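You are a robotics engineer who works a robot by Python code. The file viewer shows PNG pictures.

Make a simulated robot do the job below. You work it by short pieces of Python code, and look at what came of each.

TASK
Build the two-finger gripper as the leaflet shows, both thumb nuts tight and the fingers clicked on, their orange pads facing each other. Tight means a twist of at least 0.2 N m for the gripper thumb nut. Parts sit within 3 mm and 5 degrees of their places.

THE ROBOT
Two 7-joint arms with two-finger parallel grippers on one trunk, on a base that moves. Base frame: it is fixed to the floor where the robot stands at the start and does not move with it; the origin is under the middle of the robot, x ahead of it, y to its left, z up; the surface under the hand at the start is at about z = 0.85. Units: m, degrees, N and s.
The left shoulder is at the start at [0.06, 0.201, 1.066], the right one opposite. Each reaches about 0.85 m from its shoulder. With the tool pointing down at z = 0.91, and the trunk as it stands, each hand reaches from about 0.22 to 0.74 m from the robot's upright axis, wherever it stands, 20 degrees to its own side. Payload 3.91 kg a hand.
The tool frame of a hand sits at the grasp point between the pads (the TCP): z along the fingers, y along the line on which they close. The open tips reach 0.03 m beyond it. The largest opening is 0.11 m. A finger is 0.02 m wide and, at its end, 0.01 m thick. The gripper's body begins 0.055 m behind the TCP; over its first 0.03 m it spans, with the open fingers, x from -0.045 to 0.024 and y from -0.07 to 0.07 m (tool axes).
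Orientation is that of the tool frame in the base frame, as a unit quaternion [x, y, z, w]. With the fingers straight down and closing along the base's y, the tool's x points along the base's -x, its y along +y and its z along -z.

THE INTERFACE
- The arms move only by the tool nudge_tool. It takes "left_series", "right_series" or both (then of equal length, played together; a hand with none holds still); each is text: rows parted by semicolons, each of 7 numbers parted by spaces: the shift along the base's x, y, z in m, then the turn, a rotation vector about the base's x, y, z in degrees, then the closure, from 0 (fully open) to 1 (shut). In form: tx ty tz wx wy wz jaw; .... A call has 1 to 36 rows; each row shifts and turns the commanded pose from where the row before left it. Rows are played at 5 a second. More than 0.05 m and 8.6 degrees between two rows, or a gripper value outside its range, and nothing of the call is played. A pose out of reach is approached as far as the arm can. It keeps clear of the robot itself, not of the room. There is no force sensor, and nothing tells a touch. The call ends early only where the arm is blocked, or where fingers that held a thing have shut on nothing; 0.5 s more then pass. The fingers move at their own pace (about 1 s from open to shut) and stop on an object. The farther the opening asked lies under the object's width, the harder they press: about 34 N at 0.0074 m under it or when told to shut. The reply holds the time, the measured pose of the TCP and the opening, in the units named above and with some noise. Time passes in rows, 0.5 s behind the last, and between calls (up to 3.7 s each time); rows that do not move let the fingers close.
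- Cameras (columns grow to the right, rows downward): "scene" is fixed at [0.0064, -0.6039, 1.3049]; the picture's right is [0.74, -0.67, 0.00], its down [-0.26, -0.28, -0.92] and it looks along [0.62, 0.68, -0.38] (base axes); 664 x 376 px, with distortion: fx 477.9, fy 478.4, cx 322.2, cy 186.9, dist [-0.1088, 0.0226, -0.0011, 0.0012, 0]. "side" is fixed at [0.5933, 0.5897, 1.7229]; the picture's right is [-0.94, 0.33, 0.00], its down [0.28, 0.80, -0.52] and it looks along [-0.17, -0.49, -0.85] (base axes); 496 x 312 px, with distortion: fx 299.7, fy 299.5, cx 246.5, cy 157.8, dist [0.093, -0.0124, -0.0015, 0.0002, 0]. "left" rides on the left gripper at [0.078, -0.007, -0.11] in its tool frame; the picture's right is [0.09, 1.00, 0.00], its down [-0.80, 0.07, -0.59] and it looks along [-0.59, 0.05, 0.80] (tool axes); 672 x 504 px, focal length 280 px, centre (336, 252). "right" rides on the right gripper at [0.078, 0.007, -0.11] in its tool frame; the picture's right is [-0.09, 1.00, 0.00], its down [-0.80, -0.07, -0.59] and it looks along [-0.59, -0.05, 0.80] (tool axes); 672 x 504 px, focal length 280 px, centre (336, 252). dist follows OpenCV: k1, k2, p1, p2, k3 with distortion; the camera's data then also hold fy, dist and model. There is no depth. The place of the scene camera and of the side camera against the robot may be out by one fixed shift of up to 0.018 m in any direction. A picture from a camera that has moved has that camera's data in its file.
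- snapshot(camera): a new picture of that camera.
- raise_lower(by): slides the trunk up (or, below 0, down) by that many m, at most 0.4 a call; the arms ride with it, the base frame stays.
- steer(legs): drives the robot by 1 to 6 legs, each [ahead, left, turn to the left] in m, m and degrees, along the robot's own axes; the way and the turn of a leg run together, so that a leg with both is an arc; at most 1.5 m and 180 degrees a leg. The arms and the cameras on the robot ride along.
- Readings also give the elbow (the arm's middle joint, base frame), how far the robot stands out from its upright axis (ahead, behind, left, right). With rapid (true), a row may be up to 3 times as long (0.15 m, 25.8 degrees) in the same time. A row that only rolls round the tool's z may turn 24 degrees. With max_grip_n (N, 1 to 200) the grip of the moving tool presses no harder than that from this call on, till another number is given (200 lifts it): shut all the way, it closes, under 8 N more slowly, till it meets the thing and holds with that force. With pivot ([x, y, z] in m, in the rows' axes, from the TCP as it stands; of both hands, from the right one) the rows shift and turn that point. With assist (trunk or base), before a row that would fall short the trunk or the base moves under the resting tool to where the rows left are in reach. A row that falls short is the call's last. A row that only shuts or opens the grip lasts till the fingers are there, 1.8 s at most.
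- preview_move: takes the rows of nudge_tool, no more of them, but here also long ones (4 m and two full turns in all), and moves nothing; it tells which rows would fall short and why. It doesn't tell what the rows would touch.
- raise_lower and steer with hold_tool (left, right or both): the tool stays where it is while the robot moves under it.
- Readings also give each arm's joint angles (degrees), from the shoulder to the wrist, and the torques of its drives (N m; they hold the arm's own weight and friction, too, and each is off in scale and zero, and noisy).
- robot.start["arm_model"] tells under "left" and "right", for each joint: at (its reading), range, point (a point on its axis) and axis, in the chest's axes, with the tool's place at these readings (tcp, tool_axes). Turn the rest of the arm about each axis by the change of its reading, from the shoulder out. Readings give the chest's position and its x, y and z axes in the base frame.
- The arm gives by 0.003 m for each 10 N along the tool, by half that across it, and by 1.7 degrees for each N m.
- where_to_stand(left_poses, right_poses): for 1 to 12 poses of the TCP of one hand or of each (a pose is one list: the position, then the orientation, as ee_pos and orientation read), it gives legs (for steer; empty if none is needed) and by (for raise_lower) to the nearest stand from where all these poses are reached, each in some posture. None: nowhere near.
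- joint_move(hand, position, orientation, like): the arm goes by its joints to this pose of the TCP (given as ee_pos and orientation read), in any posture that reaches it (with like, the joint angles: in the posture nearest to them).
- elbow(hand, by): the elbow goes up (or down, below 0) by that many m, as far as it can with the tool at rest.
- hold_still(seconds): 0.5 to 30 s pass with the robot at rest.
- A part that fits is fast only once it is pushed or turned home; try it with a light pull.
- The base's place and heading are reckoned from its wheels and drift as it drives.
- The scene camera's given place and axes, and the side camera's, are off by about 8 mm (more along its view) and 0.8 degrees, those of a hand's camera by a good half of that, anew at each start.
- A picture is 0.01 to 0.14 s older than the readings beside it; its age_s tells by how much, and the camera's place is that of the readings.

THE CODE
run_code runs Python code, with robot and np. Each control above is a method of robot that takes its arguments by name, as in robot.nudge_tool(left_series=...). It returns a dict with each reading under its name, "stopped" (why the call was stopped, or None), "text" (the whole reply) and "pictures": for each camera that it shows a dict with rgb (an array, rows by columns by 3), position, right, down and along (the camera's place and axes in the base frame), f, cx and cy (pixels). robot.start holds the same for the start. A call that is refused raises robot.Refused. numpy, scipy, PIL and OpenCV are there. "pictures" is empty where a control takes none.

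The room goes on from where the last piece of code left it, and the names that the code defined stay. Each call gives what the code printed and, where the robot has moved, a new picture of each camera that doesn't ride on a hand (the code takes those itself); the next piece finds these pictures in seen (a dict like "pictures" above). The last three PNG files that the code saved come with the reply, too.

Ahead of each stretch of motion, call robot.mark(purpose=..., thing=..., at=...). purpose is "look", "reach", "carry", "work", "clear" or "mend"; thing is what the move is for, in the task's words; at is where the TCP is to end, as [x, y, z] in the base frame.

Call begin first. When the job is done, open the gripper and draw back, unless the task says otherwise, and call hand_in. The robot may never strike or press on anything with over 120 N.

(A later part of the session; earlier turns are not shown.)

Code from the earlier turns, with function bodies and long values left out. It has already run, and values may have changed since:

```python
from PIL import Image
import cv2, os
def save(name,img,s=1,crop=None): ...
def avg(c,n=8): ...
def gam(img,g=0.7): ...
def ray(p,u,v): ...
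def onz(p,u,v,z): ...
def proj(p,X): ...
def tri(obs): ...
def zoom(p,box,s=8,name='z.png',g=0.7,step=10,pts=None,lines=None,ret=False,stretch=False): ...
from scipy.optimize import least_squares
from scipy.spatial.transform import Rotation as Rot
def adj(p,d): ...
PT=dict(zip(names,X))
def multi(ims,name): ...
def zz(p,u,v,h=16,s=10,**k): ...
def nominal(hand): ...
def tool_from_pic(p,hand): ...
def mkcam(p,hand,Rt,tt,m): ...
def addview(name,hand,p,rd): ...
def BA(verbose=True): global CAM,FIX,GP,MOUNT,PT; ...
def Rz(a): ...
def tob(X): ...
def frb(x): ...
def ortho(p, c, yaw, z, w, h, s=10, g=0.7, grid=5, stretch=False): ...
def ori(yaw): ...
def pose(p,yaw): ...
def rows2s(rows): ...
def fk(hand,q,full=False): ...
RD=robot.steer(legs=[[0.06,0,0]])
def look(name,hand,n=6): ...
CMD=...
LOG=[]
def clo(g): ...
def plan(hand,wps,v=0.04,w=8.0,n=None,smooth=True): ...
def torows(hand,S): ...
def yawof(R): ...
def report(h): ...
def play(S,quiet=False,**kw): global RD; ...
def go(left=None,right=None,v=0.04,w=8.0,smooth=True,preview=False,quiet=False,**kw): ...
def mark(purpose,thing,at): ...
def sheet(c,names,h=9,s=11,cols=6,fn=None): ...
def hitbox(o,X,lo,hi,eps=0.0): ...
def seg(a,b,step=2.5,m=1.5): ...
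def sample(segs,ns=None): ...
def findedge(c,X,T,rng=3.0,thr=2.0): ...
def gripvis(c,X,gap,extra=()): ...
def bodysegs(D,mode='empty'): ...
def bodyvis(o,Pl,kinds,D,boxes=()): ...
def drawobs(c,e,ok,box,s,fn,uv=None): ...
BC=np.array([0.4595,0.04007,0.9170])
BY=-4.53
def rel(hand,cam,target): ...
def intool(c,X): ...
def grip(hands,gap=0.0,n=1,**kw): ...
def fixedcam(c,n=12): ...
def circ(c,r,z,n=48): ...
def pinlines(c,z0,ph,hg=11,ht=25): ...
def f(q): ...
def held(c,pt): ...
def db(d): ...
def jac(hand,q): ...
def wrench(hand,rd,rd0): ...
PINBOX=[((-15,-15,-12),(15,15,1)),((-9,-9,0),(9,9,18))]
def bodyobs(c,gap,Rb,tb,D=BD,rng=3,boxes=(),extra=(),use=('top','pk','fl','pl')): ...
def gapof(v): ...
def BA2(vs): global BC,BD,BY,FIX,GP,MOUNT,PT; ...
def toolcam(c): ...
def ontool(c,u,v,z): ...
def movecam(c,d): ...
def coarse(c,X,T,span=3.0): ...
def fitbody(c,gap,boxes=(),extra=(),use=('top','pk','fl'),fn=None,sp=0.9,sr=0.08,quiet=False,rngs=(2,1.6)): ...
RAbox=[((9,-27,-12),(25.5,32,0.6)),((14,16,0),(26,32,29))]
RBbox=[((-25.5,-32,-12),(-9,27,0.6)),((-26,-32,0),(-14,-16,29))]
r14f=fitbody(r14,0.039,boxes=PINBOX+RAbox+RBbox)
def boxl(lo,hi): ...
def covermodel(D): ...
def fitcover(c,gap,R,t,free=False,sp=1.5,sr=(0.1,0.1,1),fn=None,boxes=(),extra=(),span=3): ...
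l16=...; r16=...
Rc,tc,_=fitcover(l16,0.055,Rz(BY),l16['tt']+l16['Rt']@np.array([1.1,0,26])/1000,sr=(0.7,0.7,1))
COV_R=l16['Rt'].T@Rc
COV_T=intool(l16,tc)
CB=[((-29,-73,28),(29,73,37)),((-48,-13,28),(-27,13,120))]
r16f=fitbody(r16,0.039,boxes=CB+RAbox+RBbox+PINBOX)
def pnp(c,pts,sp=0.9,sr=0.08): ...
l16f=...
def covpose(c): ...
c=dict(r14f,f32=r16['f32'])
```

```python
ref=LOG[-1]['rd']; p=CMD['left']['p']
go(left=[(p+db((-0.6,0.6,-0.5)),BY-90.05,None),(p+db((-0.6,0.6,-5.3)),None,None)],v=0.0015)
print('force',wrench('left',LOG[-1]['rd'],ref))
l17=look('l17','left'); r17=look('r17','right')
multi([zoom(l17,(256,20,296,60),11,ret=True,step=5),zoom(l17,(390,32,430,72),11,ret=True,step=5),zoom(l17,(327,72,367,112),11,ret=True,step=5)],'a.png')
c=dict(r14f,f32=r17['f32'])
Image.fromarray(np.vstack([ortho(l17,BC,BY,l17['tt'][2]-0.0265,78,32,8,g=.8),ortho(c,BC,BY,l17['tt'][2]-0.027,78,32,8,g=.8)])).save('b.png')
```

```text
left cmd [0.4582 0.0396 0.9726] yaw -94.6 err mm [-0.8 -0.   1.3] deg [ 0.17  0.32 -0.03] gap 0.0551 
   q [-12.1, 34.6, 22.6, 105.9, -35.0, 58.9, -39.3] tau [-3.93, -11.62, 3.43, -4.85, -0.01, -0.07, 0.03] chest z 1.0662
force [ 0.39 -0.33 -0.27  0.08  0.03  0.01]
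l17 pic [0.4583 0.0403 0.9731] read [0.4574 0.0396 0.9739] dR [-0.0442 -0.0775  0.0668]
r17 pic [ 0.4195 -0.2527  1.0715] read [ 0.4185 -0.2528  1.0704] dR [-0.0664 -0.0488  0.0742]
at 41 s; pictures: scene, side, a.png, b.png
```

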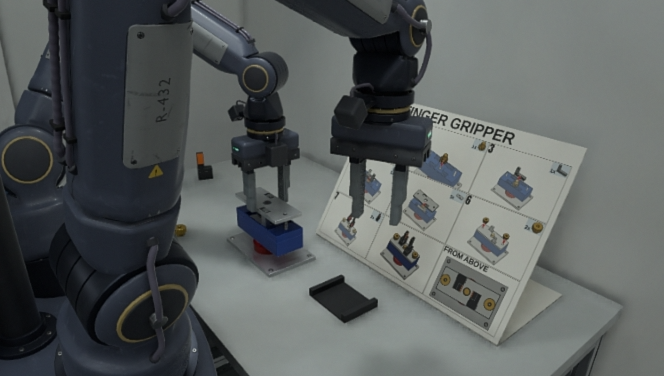

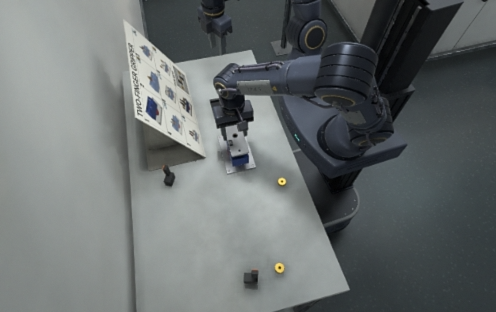

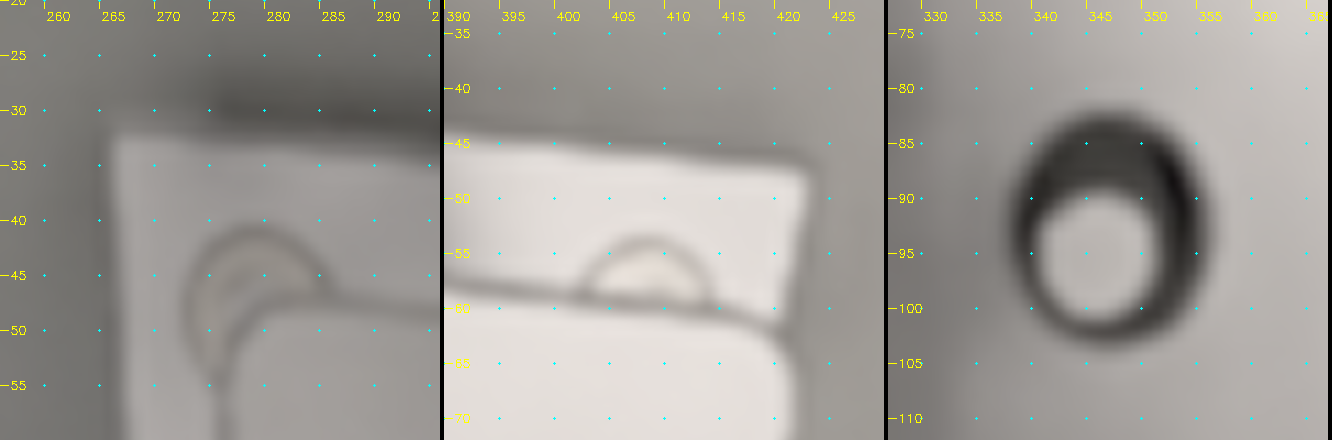

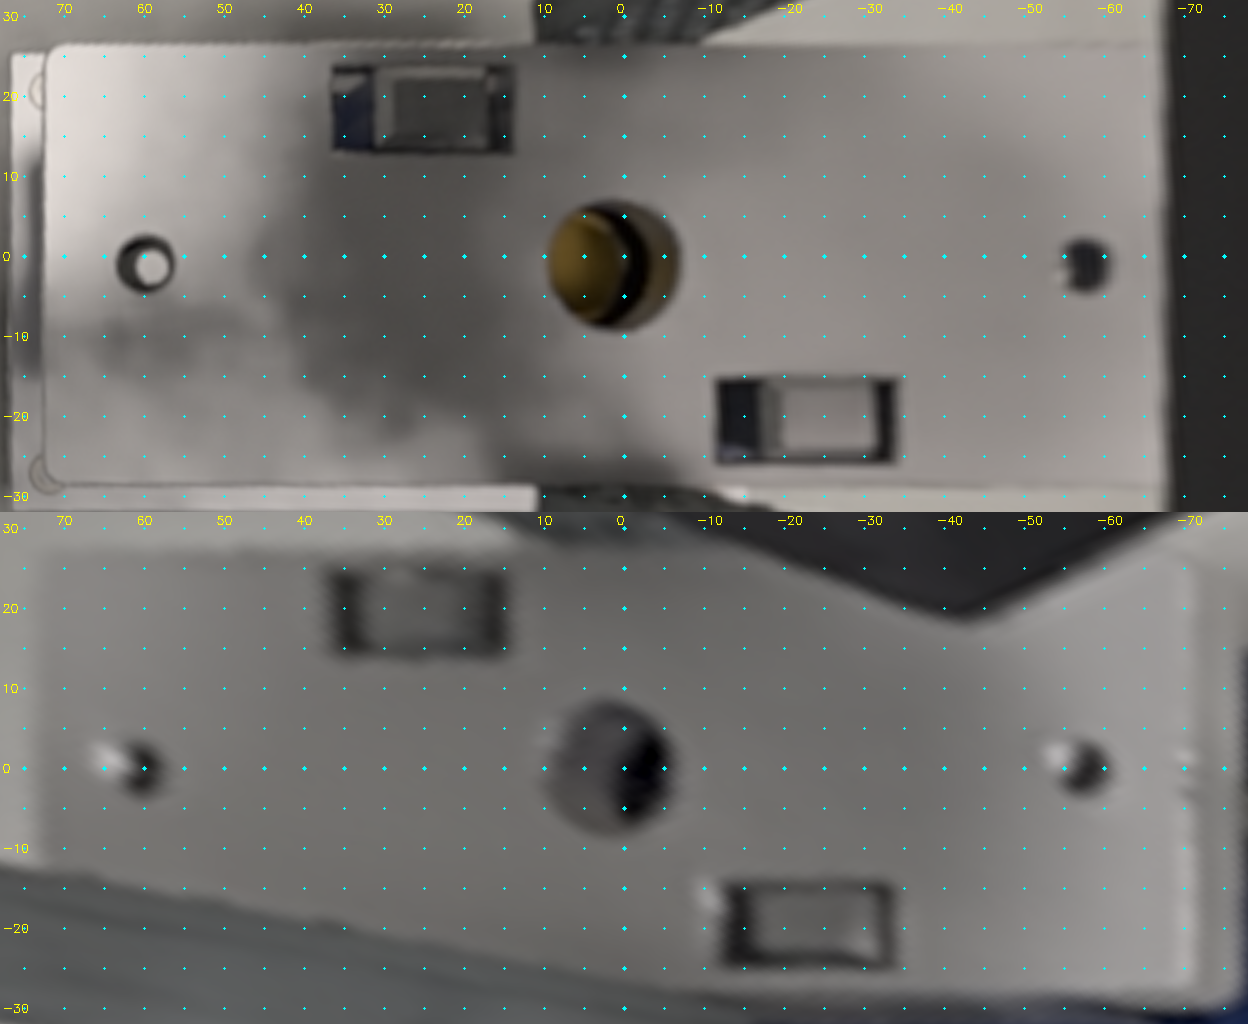

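```python
l17f=pnp(l17,[((-49.4,78.9,-62.9),(266,32)),((49.4,78.9,-62.9),(423.3,47.3)),((0,58.75,21.6),(346,95.3))]); covpose(l17f)
p=CMD['left']['p']
go(left=[(p+db((0,-1.6,-1.0)),None,None)],v=0.0015)
print('force',wrench('left',LOG[-1]['rd'],ref))
l18=look('l18','left')
multi([zoom(l18,(256,20,296,60),11,ret=True,step=5),zoom(l18,(390,32,430,72),11,ret=True,step=5),zoom(l18,(327,72,367,112),11,ret=True,step=5)],'a.png')
```

```text
pnp d [ 1.05  0.5  -0.04 -0.02 -0.03 -0.05] res [ 0.1 -0.2  0.2  0.4 -0.1 -0.2]
cover [-0.13  1.66 29.34] [ 0.09  0.28 -0.23] holes [ 0.11 60.41 29.43] [ -0.37 -57.09  29.24]
left cmd [0.458  0.038  0.9716] yaw -94.6 err mm [ 0.9 -0.2  1. ] deg [ 0.18  0.48 -0.03] gap 0.0551 
   q [-12.4, 35.0, 22.6, 105.6, -35.1, 58.9, -39.0] tau [-4.58, -11.43, 3.42, -5.27, 0.04, 0.04, 0.06] chest z 1.0662
force [-0.08  0.46 -1.12 -0.14 -0.14 -0.02]
l18 pic [0.4584 0.0389 0.9722] read [0.4589 0.0378 0.9726] dR [-0.0816 -0.107   0.0348]
at 42 s; pictures: scene, side, a.png
```

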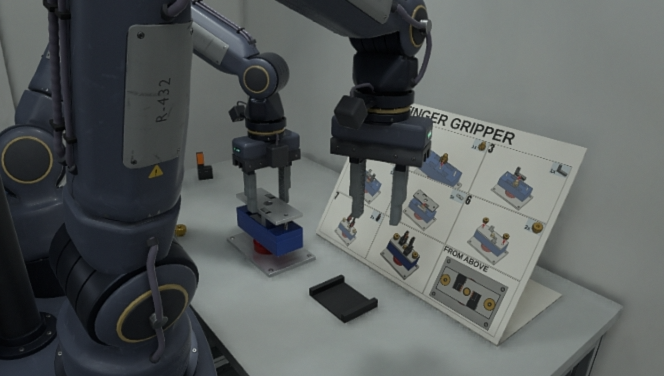

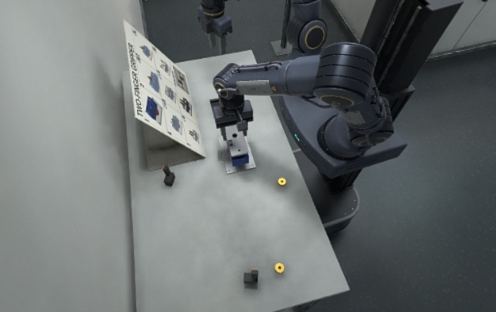

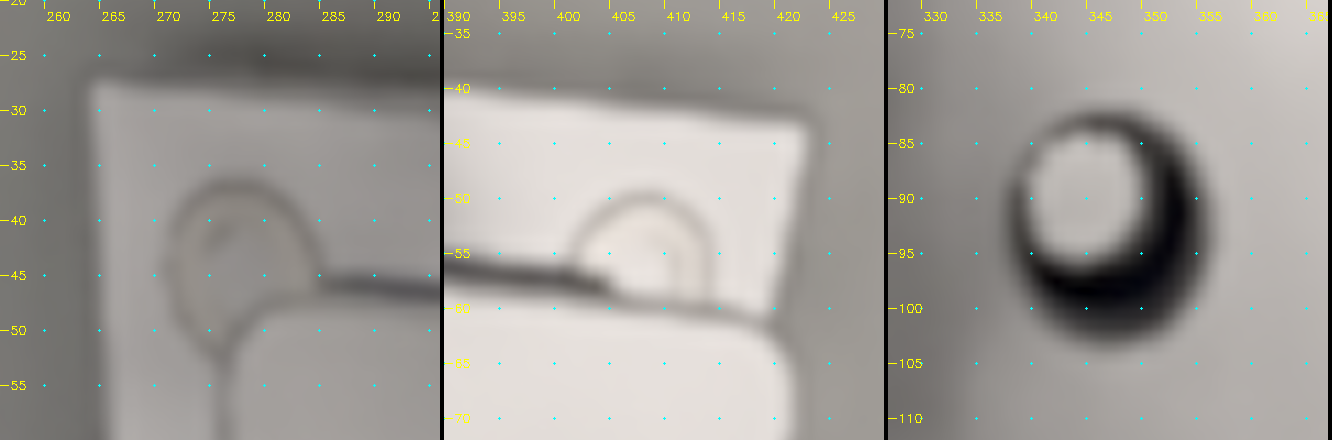

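```python
l18f=pnp(l18,[((-49.4,78.9,-62.9),(264.1,27.3)),((49.4,78.9,-62.9),(423.4,43.1)),((0,58.75,21.6),(344.7,89.7))]); covpose(l18f)
p=CMD['left']['p']
go(left=[(p+db((-0.35,0,-0.7)),BY-89.9,None),(p+db((-0.35,0,-6.5)),None,None)],v=0.0015)
F=wrench('left',LOG[-1]['rd'],ref); print('force',F)
if F[2]<5:
    go(left=[(p+db((-0.35,0,-24.5)),None,None)],v=0.0025)
    F=wrench('left',LOG[-1]['rd'],ref); print('force',F)
l19=look('l19','left'); r19=look('r19','right'); covpose(l19)
zoom(l19,(200,20,470,330),3,'a.png',step=0)
zoom(r19,(450,170,672,320),6,'b.png',step=0)
```

```text
pnp d [ 1.01 -0.07  0.01 -0.02 -0.06 -0.04] res [ 0.2 -0.1  0.3  0.3 -0.3 -0.1]
cover [ 0.75 -0.44 28.27] [ 0.07  0.39 -0.24] holes [ 0.99 58.31 28.34] [  0.5  -59.19  28.19]
left cmd [0.4577 0.038  0.9651] yaw -94.4 err mm [ 1.5 -1.2  0.4] deg [ 0.17  0.32 -0.18] gap 0.0551 
   q [-12.4, 35.6, 22.1, 106.1, -35.7, 57.8, -38.6] tau [-3.97, -11.37, 3.61, -5.01, -0.02, -0.15, -0.02] chest z 1.0662
force [-0.05  0.23 -0.12  0.05 -0.03  0.06]
left cmd [0.4577 0.038  0.9471] yaw -94.4 err mm [-0.5 -2.2  3. ] deg [ 0.01  0.32 -0.18] gap 0.0551 
   q [-12.5, 37.2, 21.2, 106.9, -37.0, 55.5, -37.6] tau [-3.38, -8.81, 2.89, -4.48, 0.02, -0.63, -0.09] chest z 1.0664
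force [-2.08  1.86  7.05  0.16 -0.25  0.13]
l19 pic [0.4577 0.0374 0.9508] read [0.4572 0.0358 0.9501] dR [ 0.036  -0.038  -0.0105]
r19 pic [ 0.4191 -0.2525  1.0717] read [ 0.4181 -0.2526  1.0706] dR [-0.0766 -0.0804  0.0775]
cover [-1.34 -2.33  6.33] [-0.01  0.32 -0.22] holes [-1.12 56.42  6.32] [ -1.57 -61.08   6.35]
at 46 s; pictures: scene, side, a.png, b.png
```

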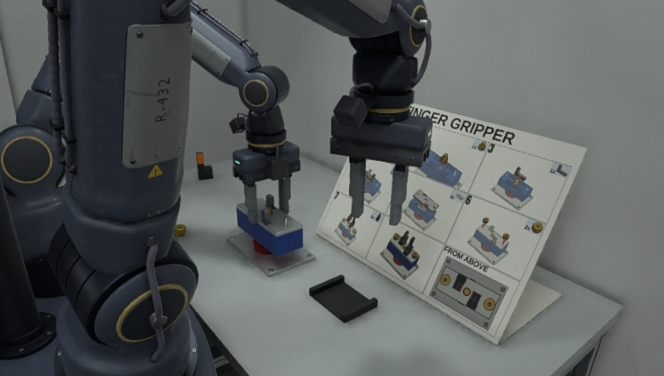

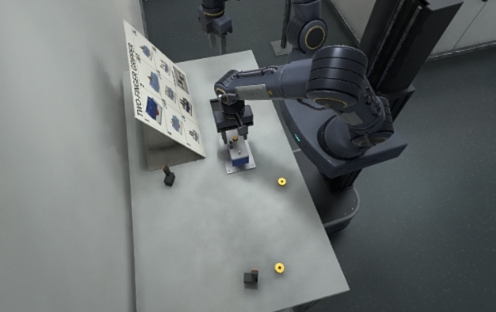

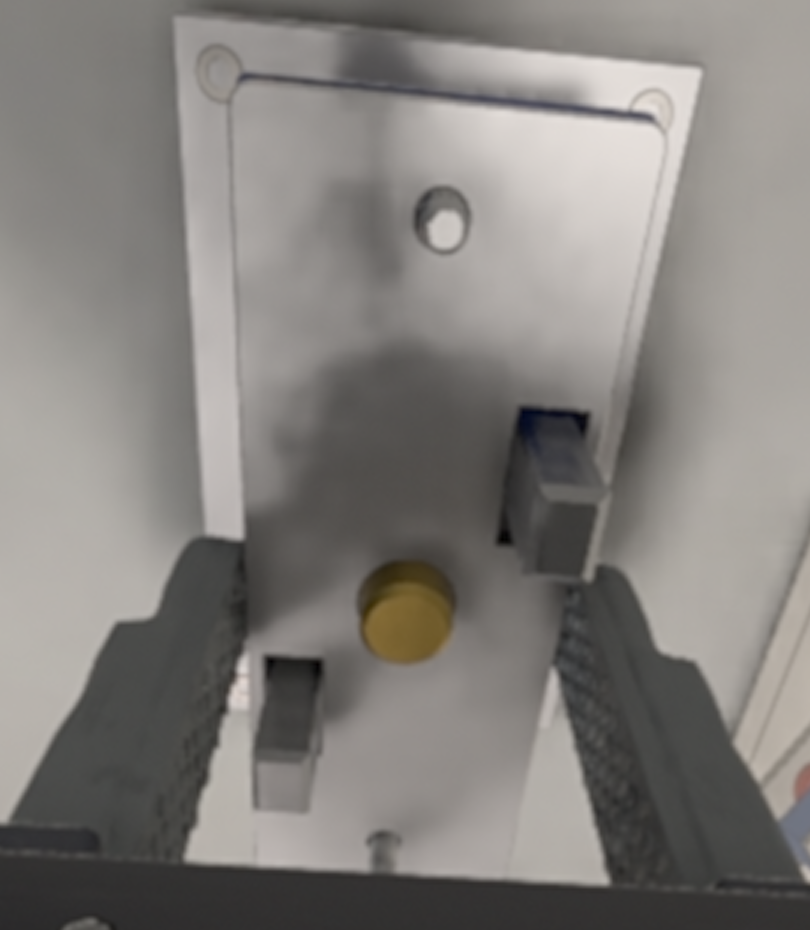

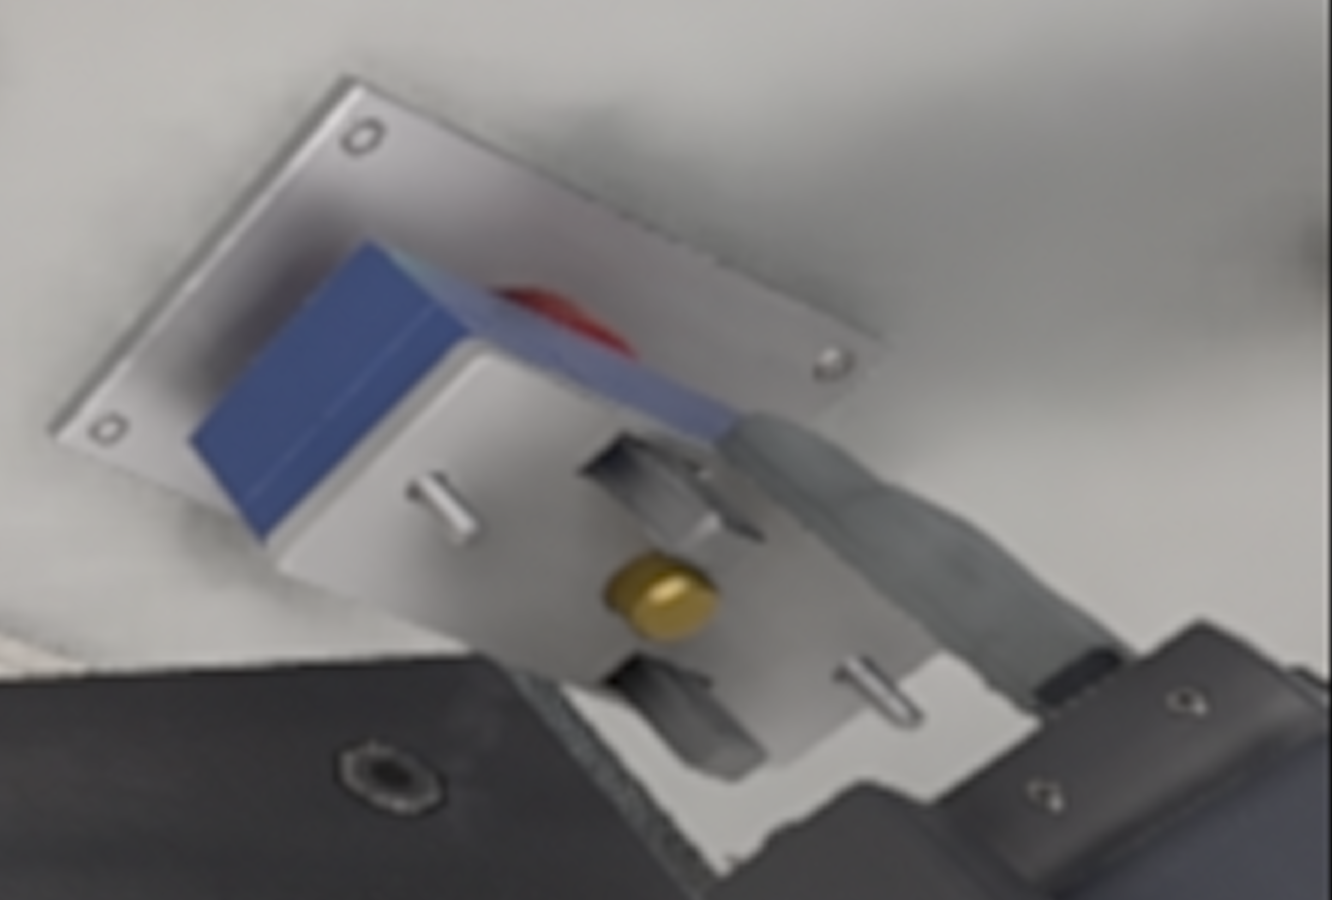

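```python
mark('clear','cover plate',frb((0,-1,75)))
p=CMD['left']['p']
play({'left':[[p+[0,0,0.0015],CMD['left']['R'],clo(0.066)]]*3},quiet=True)
mark('reach','first thumb nut',(0.358,0.206,0.883))
go(left=[(p+[0,0,0.045],None,0.066),((0.375,0.185,0.975),-20,0.042),((0.3582,0.2061,0.935),-3,0.04),((0.3582,0.2061,0.906),0,0.04)])
l20=look('l20','left'); r20=look('r20','right')
zoom(l20,(0,0,672,330),2,'a.png',step=0)
zoom(l20,(300,175,375,245),12,'b.png',step=5)
s20=fixedcam('scene')
multi([zoom(s20,(225,185,320,265),9,ret=True,step=0),zoom(r20,(470,200,610,300),4,ret=True,step=0)],'c.png')
```

```text
left cmd [0.3582 0.2061 0.906 ] yaw 0.0 err mm [-2.3  0.   0.6] deg [-0.23  0.23  0.23] gap 0.0411 
   q [-4.9, 16.8, -2.5, 136.5, -36.7, 33.3, 34.9] tau [-2.96, -6.72, 1.69, -2.9, -0.01, -0.04, 0.04] chest z 1.0662
l20 pic [0.3568 0.2057 0.9065] read [0.3559 0.2061 0.9066] dR [ 0.1035 -0.2045  0.129 ]
r20 pic [ 0.4194 -0.2523  1.0716] read [ 0.4184 -0.2524  1.0705] dR [-0.0889 -0.0636  0.0806]
at 50 s; pictures: scene, side, a.png, b.png, c.png
```

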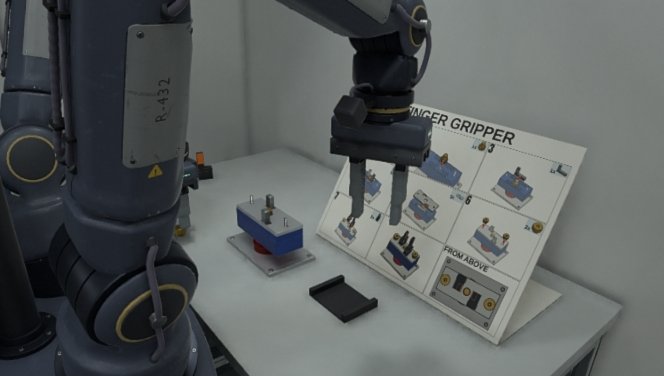

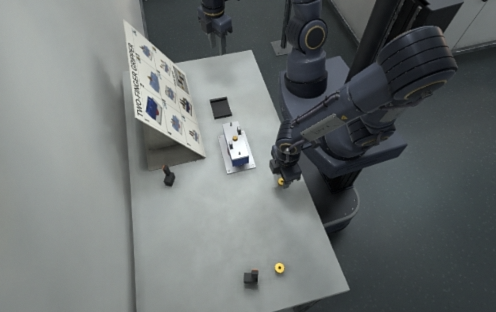

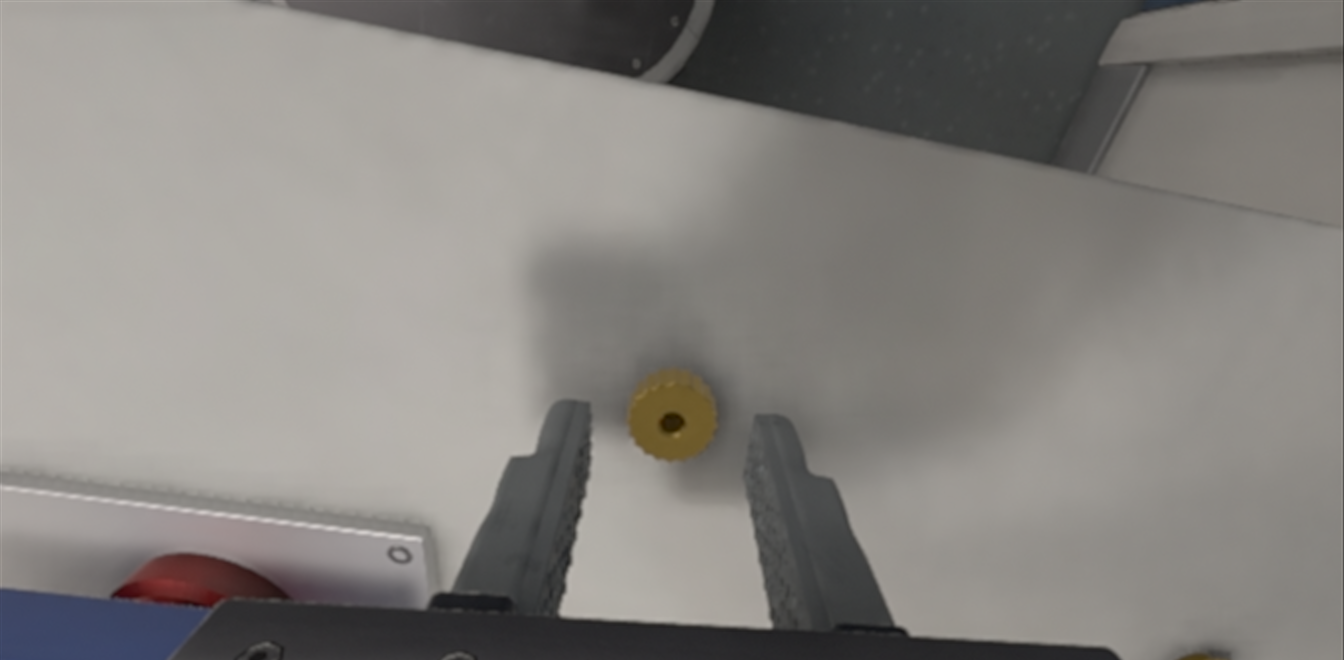

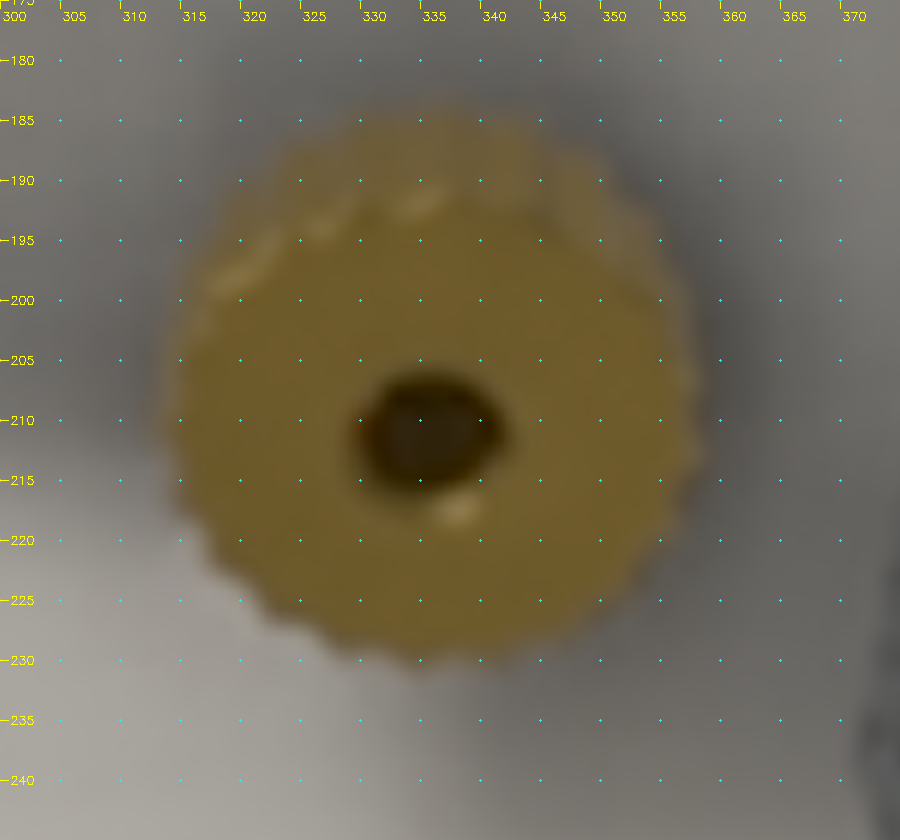

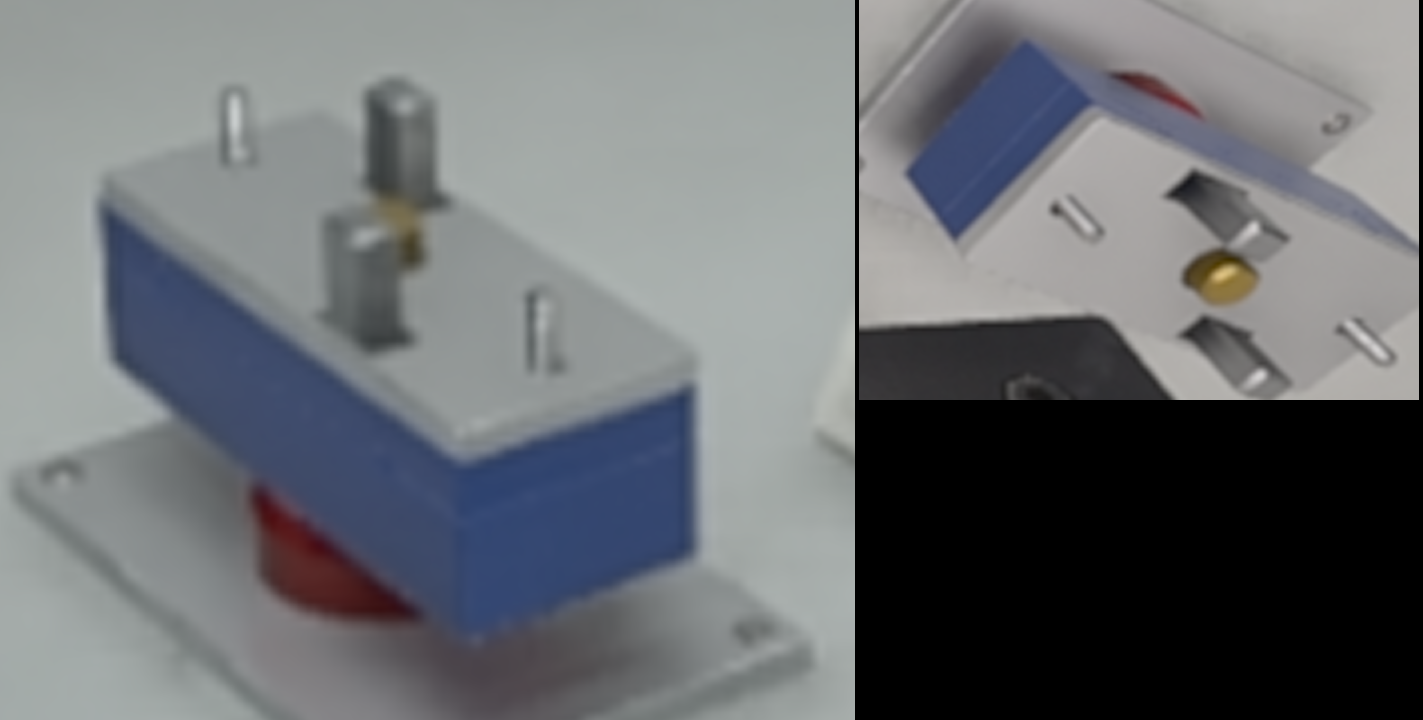

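```python
X=onz(l20,335.9,211.5,0.8655); print(X,intool(l20,X),'diam',np.linalg.norm(onz(l20,313.3,211,0.8655)-onz(l20,358.6,212,0.8655)))
go(left=[(rel('left',l20,(X[0],X[1],0.8835)),None,0.034)],v=0.008)
l21=look('l21','left')
zoom(l21,(295,185,375,255),12,'b.png',step=5,lines=[circ(l21['tt'],0.0125,0.8655),circ(l21['tt'],0.0033,0.8655)])
```

```text
[0.357  0.2063 0.8655] [-0.688   0.5374 41.0231] diam 0.025697043482834882
left cmd [0.3588 0.2065 0.883 ] yaw 0.0 err mm [-0.7 -1.   0.6] deg [-0.23  0.46  0.23] gap 0.034 
   q [-3.8, 21.8, -3.3, 136.9, -42.1, 28.5, 39.5] tau [-2.63, -7.1, 1.88, -2.55, 0.0, -0.05, 0.07] chest z 1.0657
l21 pic [0.358  0.2055 0.8842] read [0.3581 0.2055 0.8836] dR [ 0.0522 -0.0876  0.0379]
at 51 s; pictures: scene, side, b.png
```

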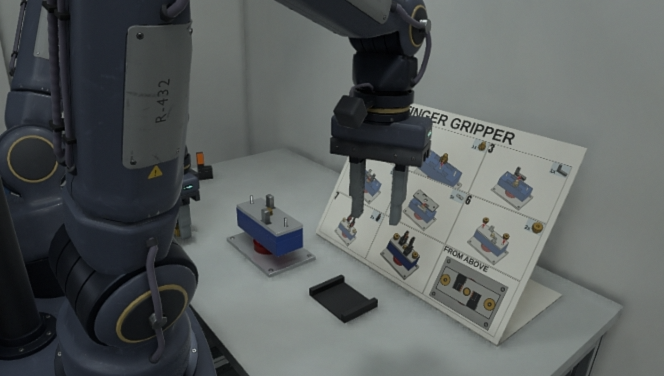

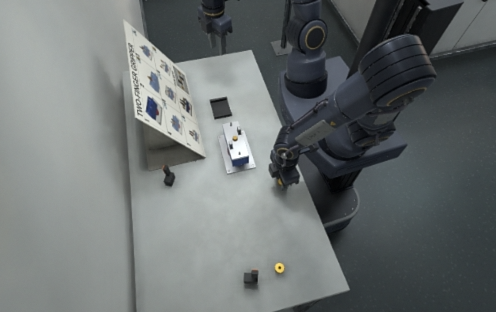

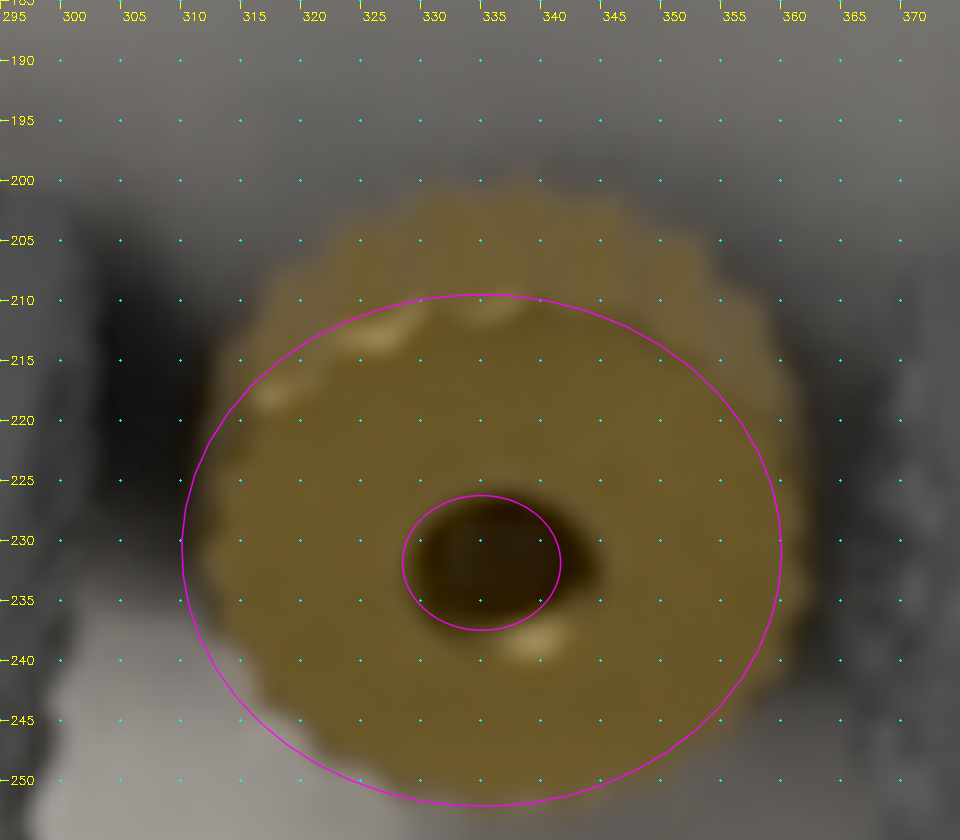

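```python
grip(['left'],0.0)
p=CMD['left']['p']; tN=frb((0,-58.75,61.5))+[0,0,-0.0005]
wp=[(p+[0,0,0.05],8,None),((0.385,0.15,1.0),35,None),(tN+[0,0,0.02],100,None),(tN,100,None)]
go(left=wp,preview=True)
if 0.022<RD['left_finger_gap']<0.027:
    mark('carry','first thumb nut onto the right stud',tN)
    go(left=wp)
    print([l for l in RD['text'].split('\n') if 'allow' in l])
    l22=look('l22','left'); r22=look('r22','right')
    zoom(l22,(0,0,672,330),2,'a.png',step=0)
    zoom(r22,(450,170,672,320),6,'b.png',step=0)
```

```text
left cmd [0.3588 0.2065 0.883 ] yaw 0.0 err mm [-0.6 -0.5  1. ] deg [0.23 0.   0.23] gap 0.0248 
   q [-4.4, 21.7, -3.7, 137.0, -42.9, 28.4, 40.5] tau [-2.81, -7.39, 1.65, -2.46, 0.12, -0.01, 0.02] chest z 1.0657
17 every row is in reach
left cmd [ 0.4542 -0.0185  0.9786] yaw 100.0 err mm [-0.2  0.  -0.1] deg [ 0.06  0.25 -0.02] gap 0.0248 
   q [-37.9, 37.8, -2.2, 100.1, -17.7, 55.6, 147.9] tau [-4.25, -11.74, 2.01, -5.28, 0.02, -0.12, 0.06] chest z 1.0663
["left joints allow a turn about the tool's z of: [360.0, -90.0]"]
l22 pic [ 0.4556 -0.0177  0.9785] read [ 0.454  -0.0185  0.9785] dR [-0.0754  0.0407  0.0192]
r22 pic [ 0.4195 -0.253   1.0715] read [ 0.4185 -0.2531  1.0705] dR [-0.046  -0.0749  0.0746]
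at 56 s; pictures: scene, side, a.png, b.png
```

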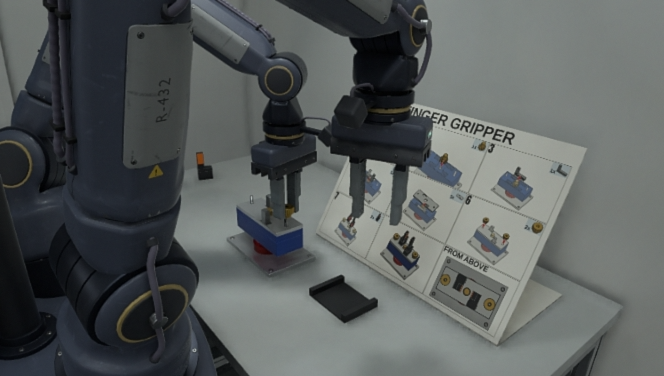

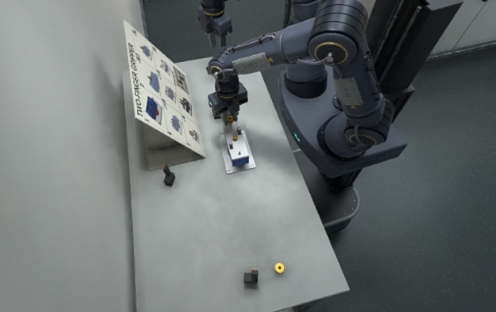

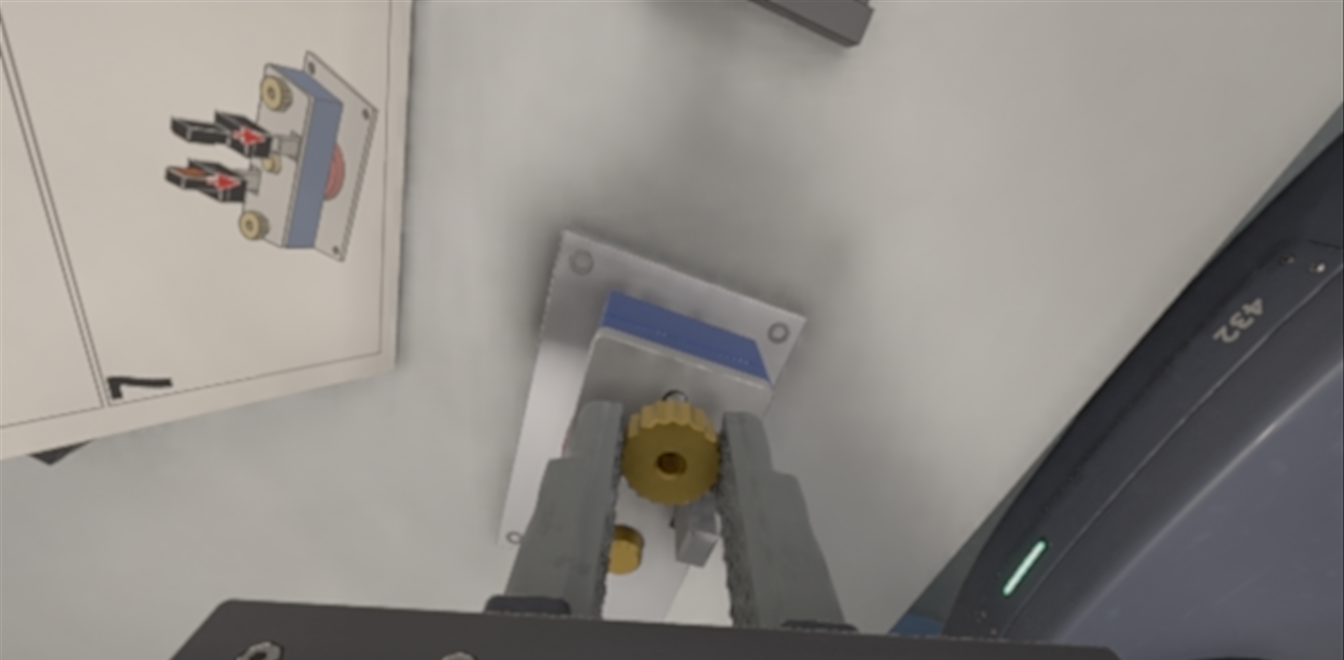

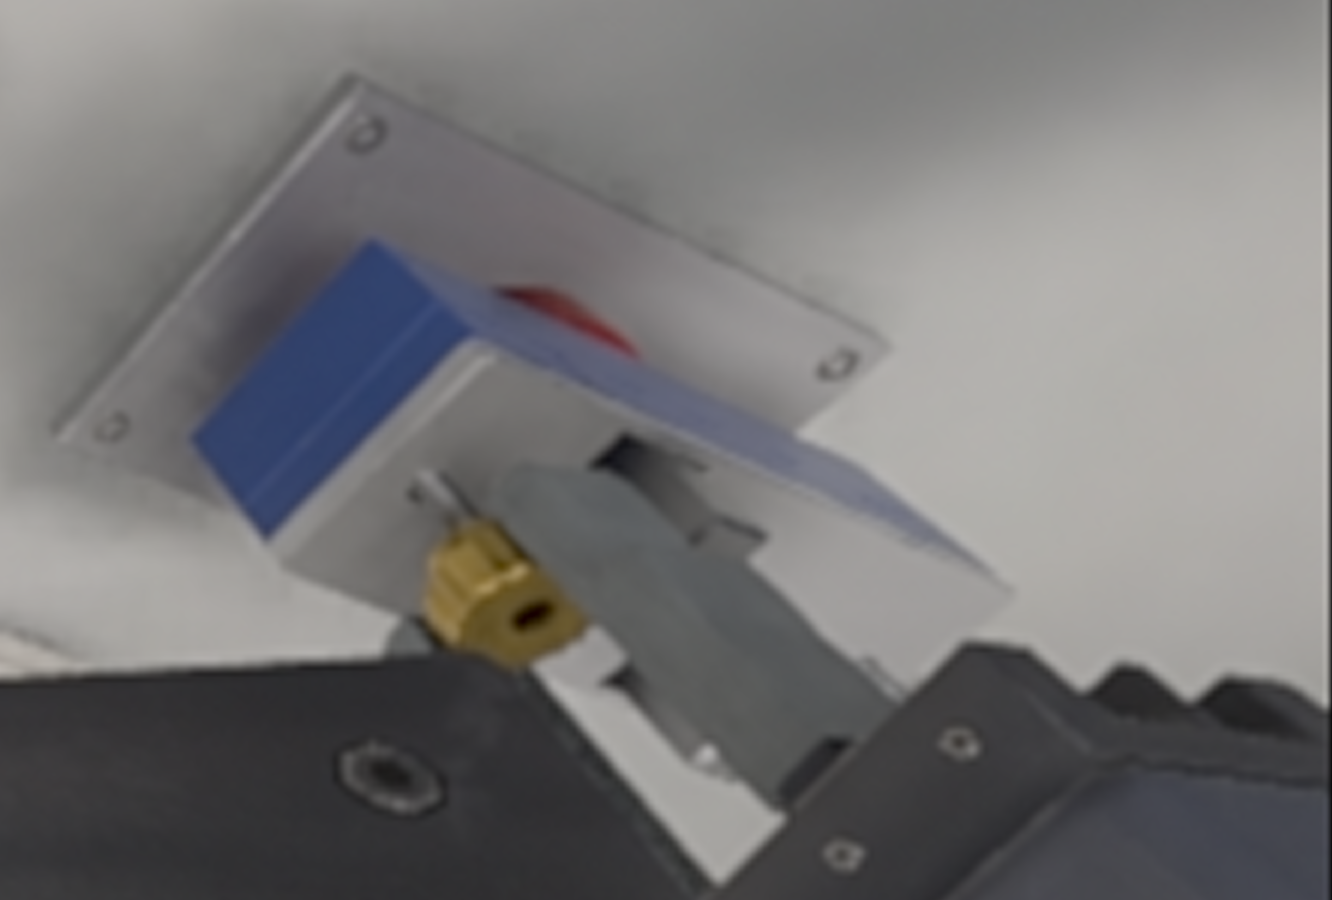

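```python
REF={'p_fr':(49.35,-79.1,-62.9),'p_nr':(-49.35,-79.1,-62.9),'p_fl':(49.35,79.1,-62.9),'p_nl':(-49.35,79.1,-62.9),'s_fr':(41,-70.9,-61.9),'s_nr':(-41,-70.9,-61.9),'s_fl':(41,70.9,-61.9),'s_nl':(-41,70.9,-61.9)}
def sheet2(c,D,fn=None,**k):
    global PT
    old=PT; PT={n:frb(p) for n,p in D.items()}
    try: return sheet(c,list(D),fn=fn,**k)
    finally: PT=old
ex={'t_fr':(27.5,-71.4,0),'t_nr':(-27.5,-71.4,0),'hole':(0,-58.75,5),'nut':(0,-58.75,61-18.4)}
_=sheet2(l22,{**REF,**ex},'a.png');_=sheet2(r22,{**REF,**ex},'b.png')
zoom(l22,(295,185,375,255),12,'c.png',step=5)
```

```text
at 56 s; pictures: a.png, b.png, c.png
```

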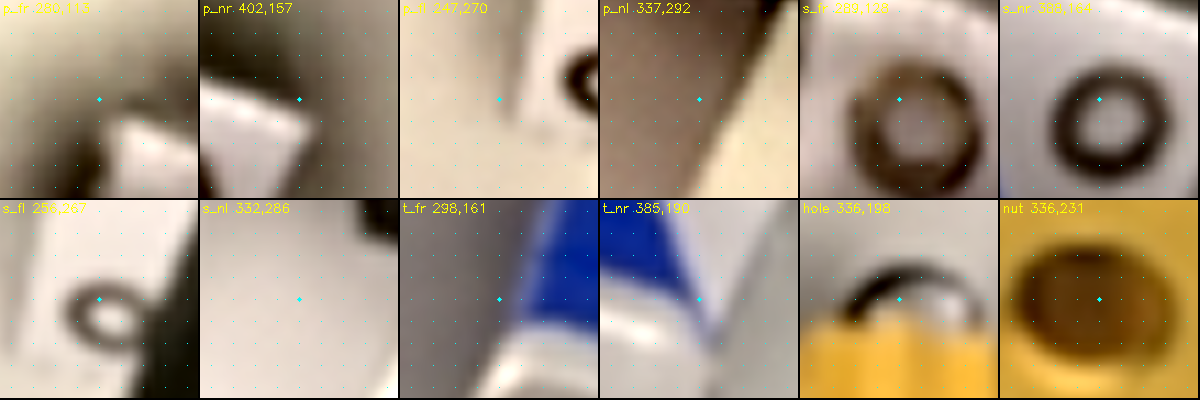

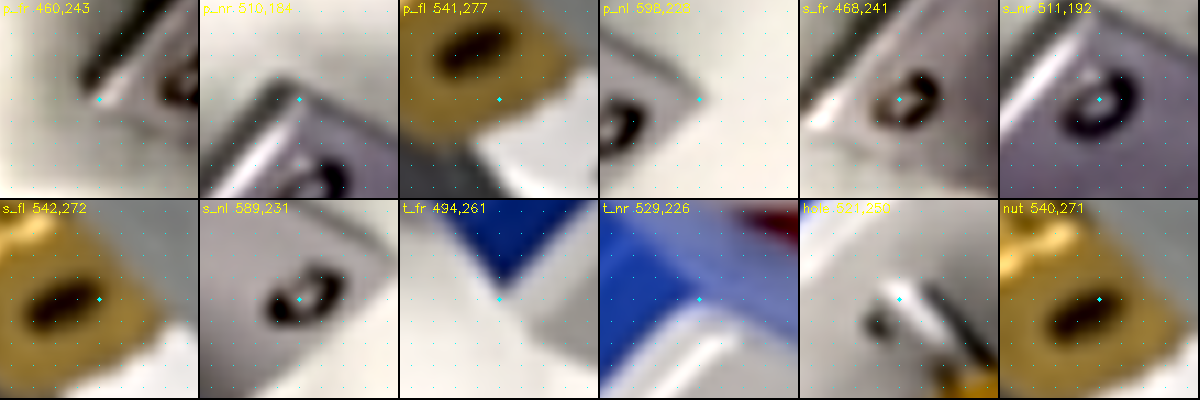

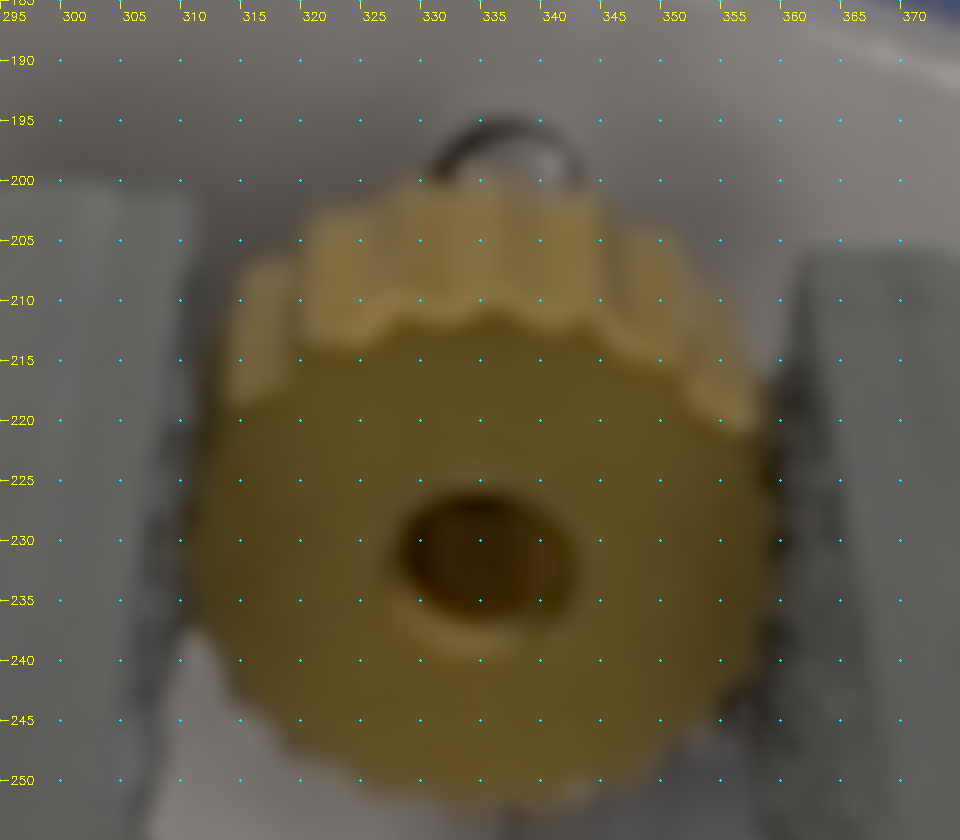

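```python
REF.update(t_fr=(27.5,-71.4,0),t_nr=(-27.5,-71.4,0),t_fl=(27.5,71.4,0),t_nl=(-27.5,71.4,0))
def pnp2(c,D,**k): return pnp(c,[(REF[n],uv) for n,uv in D.items()],**k)
l22f=pnp2(l22,dict(p_fr=(281.8,116.6),p_nr=(403.4,159.2),p_fl=(248.6,272),s_fr=(290.3,130.9),s_nr=(389,166.1),s_fl=(256.8,268.6),t_fr=(299.6,162.3),t_nr=(386.2,193)))
r22f=pnp2(r22,dict(p_fr=(459.7,243.2),p_nr=(509.9,183.9),p_nl=(598.6,228),s_fr=(468.5,241.2),s_nr=(511,192.5),s_nl=(589.6,230.8),t_fr=(494.3,260.6)))
X,e=tri([(l22f,335.3,232.3),(r22f,538.6,272.4)]); print(tob(X),e,intool(l22f,X),tob(l22f['tt']),l22f['Rt'][:,2]@Rz(BY))
print(tob(onz(l22f,335.3,232.3,l22f['tt'][2]-0.0184)),tob(onz(r22f,538.6,272.4,l22f['tt'][2]-0.0184)))
print('cover hole',tob(onz(l22f,337.2,200.7,BC[2]+0.005)))
print('stud tops in r20',tob(r22f['tt']),tob(r14f['tt']))
```

```text
pnp d [ 1.17 -1.07 -0.18 -0.13 -0.02 -0.01] res [ 0.1 -1.5 -0.4  0.2 -0.3 -0.2 -0.1 -0.2  0.3 -0.   0.7  0.1  0.1  1.5
 -0.3 -0.3]
pnp d [ 0.15  0.23  0.13 -0.04 -0.01 -0.  ] res [ 0.   0.1  0.5 -0.  -0.2 -0.4 -0.1  0.  -0.1 -0.1 -0.3 -0.1  0.1  0.5]
[  1.7324 -59.5773  43.135 ] [6.905571418945054e-05, 6.90557141895142e-05] [ 0.2588  0.1105 17.5623] [  1.8468 -59.2611  60.6964] [-0.0041 -0.0022 -1.    ]
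[  1.5064 -59.0158  42.2964] [  2.0981 -58.65    42.2964]
cover hole [  0.0178 -58.703    5.    ]
stud tops in r20 [ -16.3171 -295.0775  153.5224] [ -16.7123 -295.4657  153.6899]
at 56 s; pictures: none, as the robot has not moved
```

```python
NUT_T=np.array([0.15,0.1,17.8])
def patch(c,P,h=7,s=5):
    yy,xx=np.meshgrid(np.arange(-h,h+.01,1/s),np.arange(-h,h+.01,1/s))
    uv=proj(c,frb(np.stack([xx,yy,0*xx],-1)+P)).astype(np.float32)
    im=cv2.remap(c['f32'].astype(np.float32).mean(2),uv[...,0],uv[...,1],cv2.INTER_CUBIC)
    return im-cv2.GaussianBlur(im,(0,0),2.5*s)
def track(c0,c1,names,**k):
    pts=[]
    for n in names:
        P=np.array(REF[n],float); m=cv2.matchTemplate(patch(c1,P,10),patch(c0,P,6.4),cv2.TM_CCOEFF_NORMED)
        m2=cv2.resize(m,None,fx=5,fy=5,interpolation=cv2.INTER_CUBIC); i,j=np.unravel_index(m2.argmax(),m2.shape)
        d=(np.array([i,j])-(m2.shape[0]-1)/2)/25
        if m.max()>0.55: pts.append((P,proj(c1,frb(P+[d[0],d[1],0]))))
        else: print('lost',n,m.max())
    return pnp(c1,pts,**k)
ref=LOG[-1]['rd']
go(left=[(CMD['left']['p']+db((-1.6,0.7,-2.6)),None,None)],v=0.0015)
l23=look('l23','left')
LN=['p_nr','s_fr','s_nr','t_fr','t_nr']
l23f=track(l22f,l23,LN); print(held(l23f,NUT_T+[0,0,17]))
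print('force',wrench('left',LOG[-1]['rd'],ref))
```

```text
left cmd [ 0.4526 -0.0177  0.976 ] yaw 100.0 err mm [0.1 0.3 0.4] deg [ 0.06  0.25 -0.02] gap 0.0248 
   q [-38.1, 37.7, -2.3, 100.8, -17.8, 55.1, 148.0] tau [-4.06, -11.8, 1.85, -5.3, 0.06, -0.11, 0.06] chest z 1.0662
l23 pic [ 0.4517 -0.0176  0.9761] read [ 0.4527 -0.0174  0.9764] dR [0.0016 0.0525 0.0909]
pnp d [ 1.26 -1.01 -0.56 -0.03  0.01 -0.02] res [ 0.2  0.   0.1 -0.5  0.   0.1  0.   0.1 -0.4 -0. ]
[ -0.8964 -58.9542  23.2732]
force [-0.22 -0.35 -0.01  0.09 -0.08 -0.  ]
at 56 s; pictures: scene, side
```

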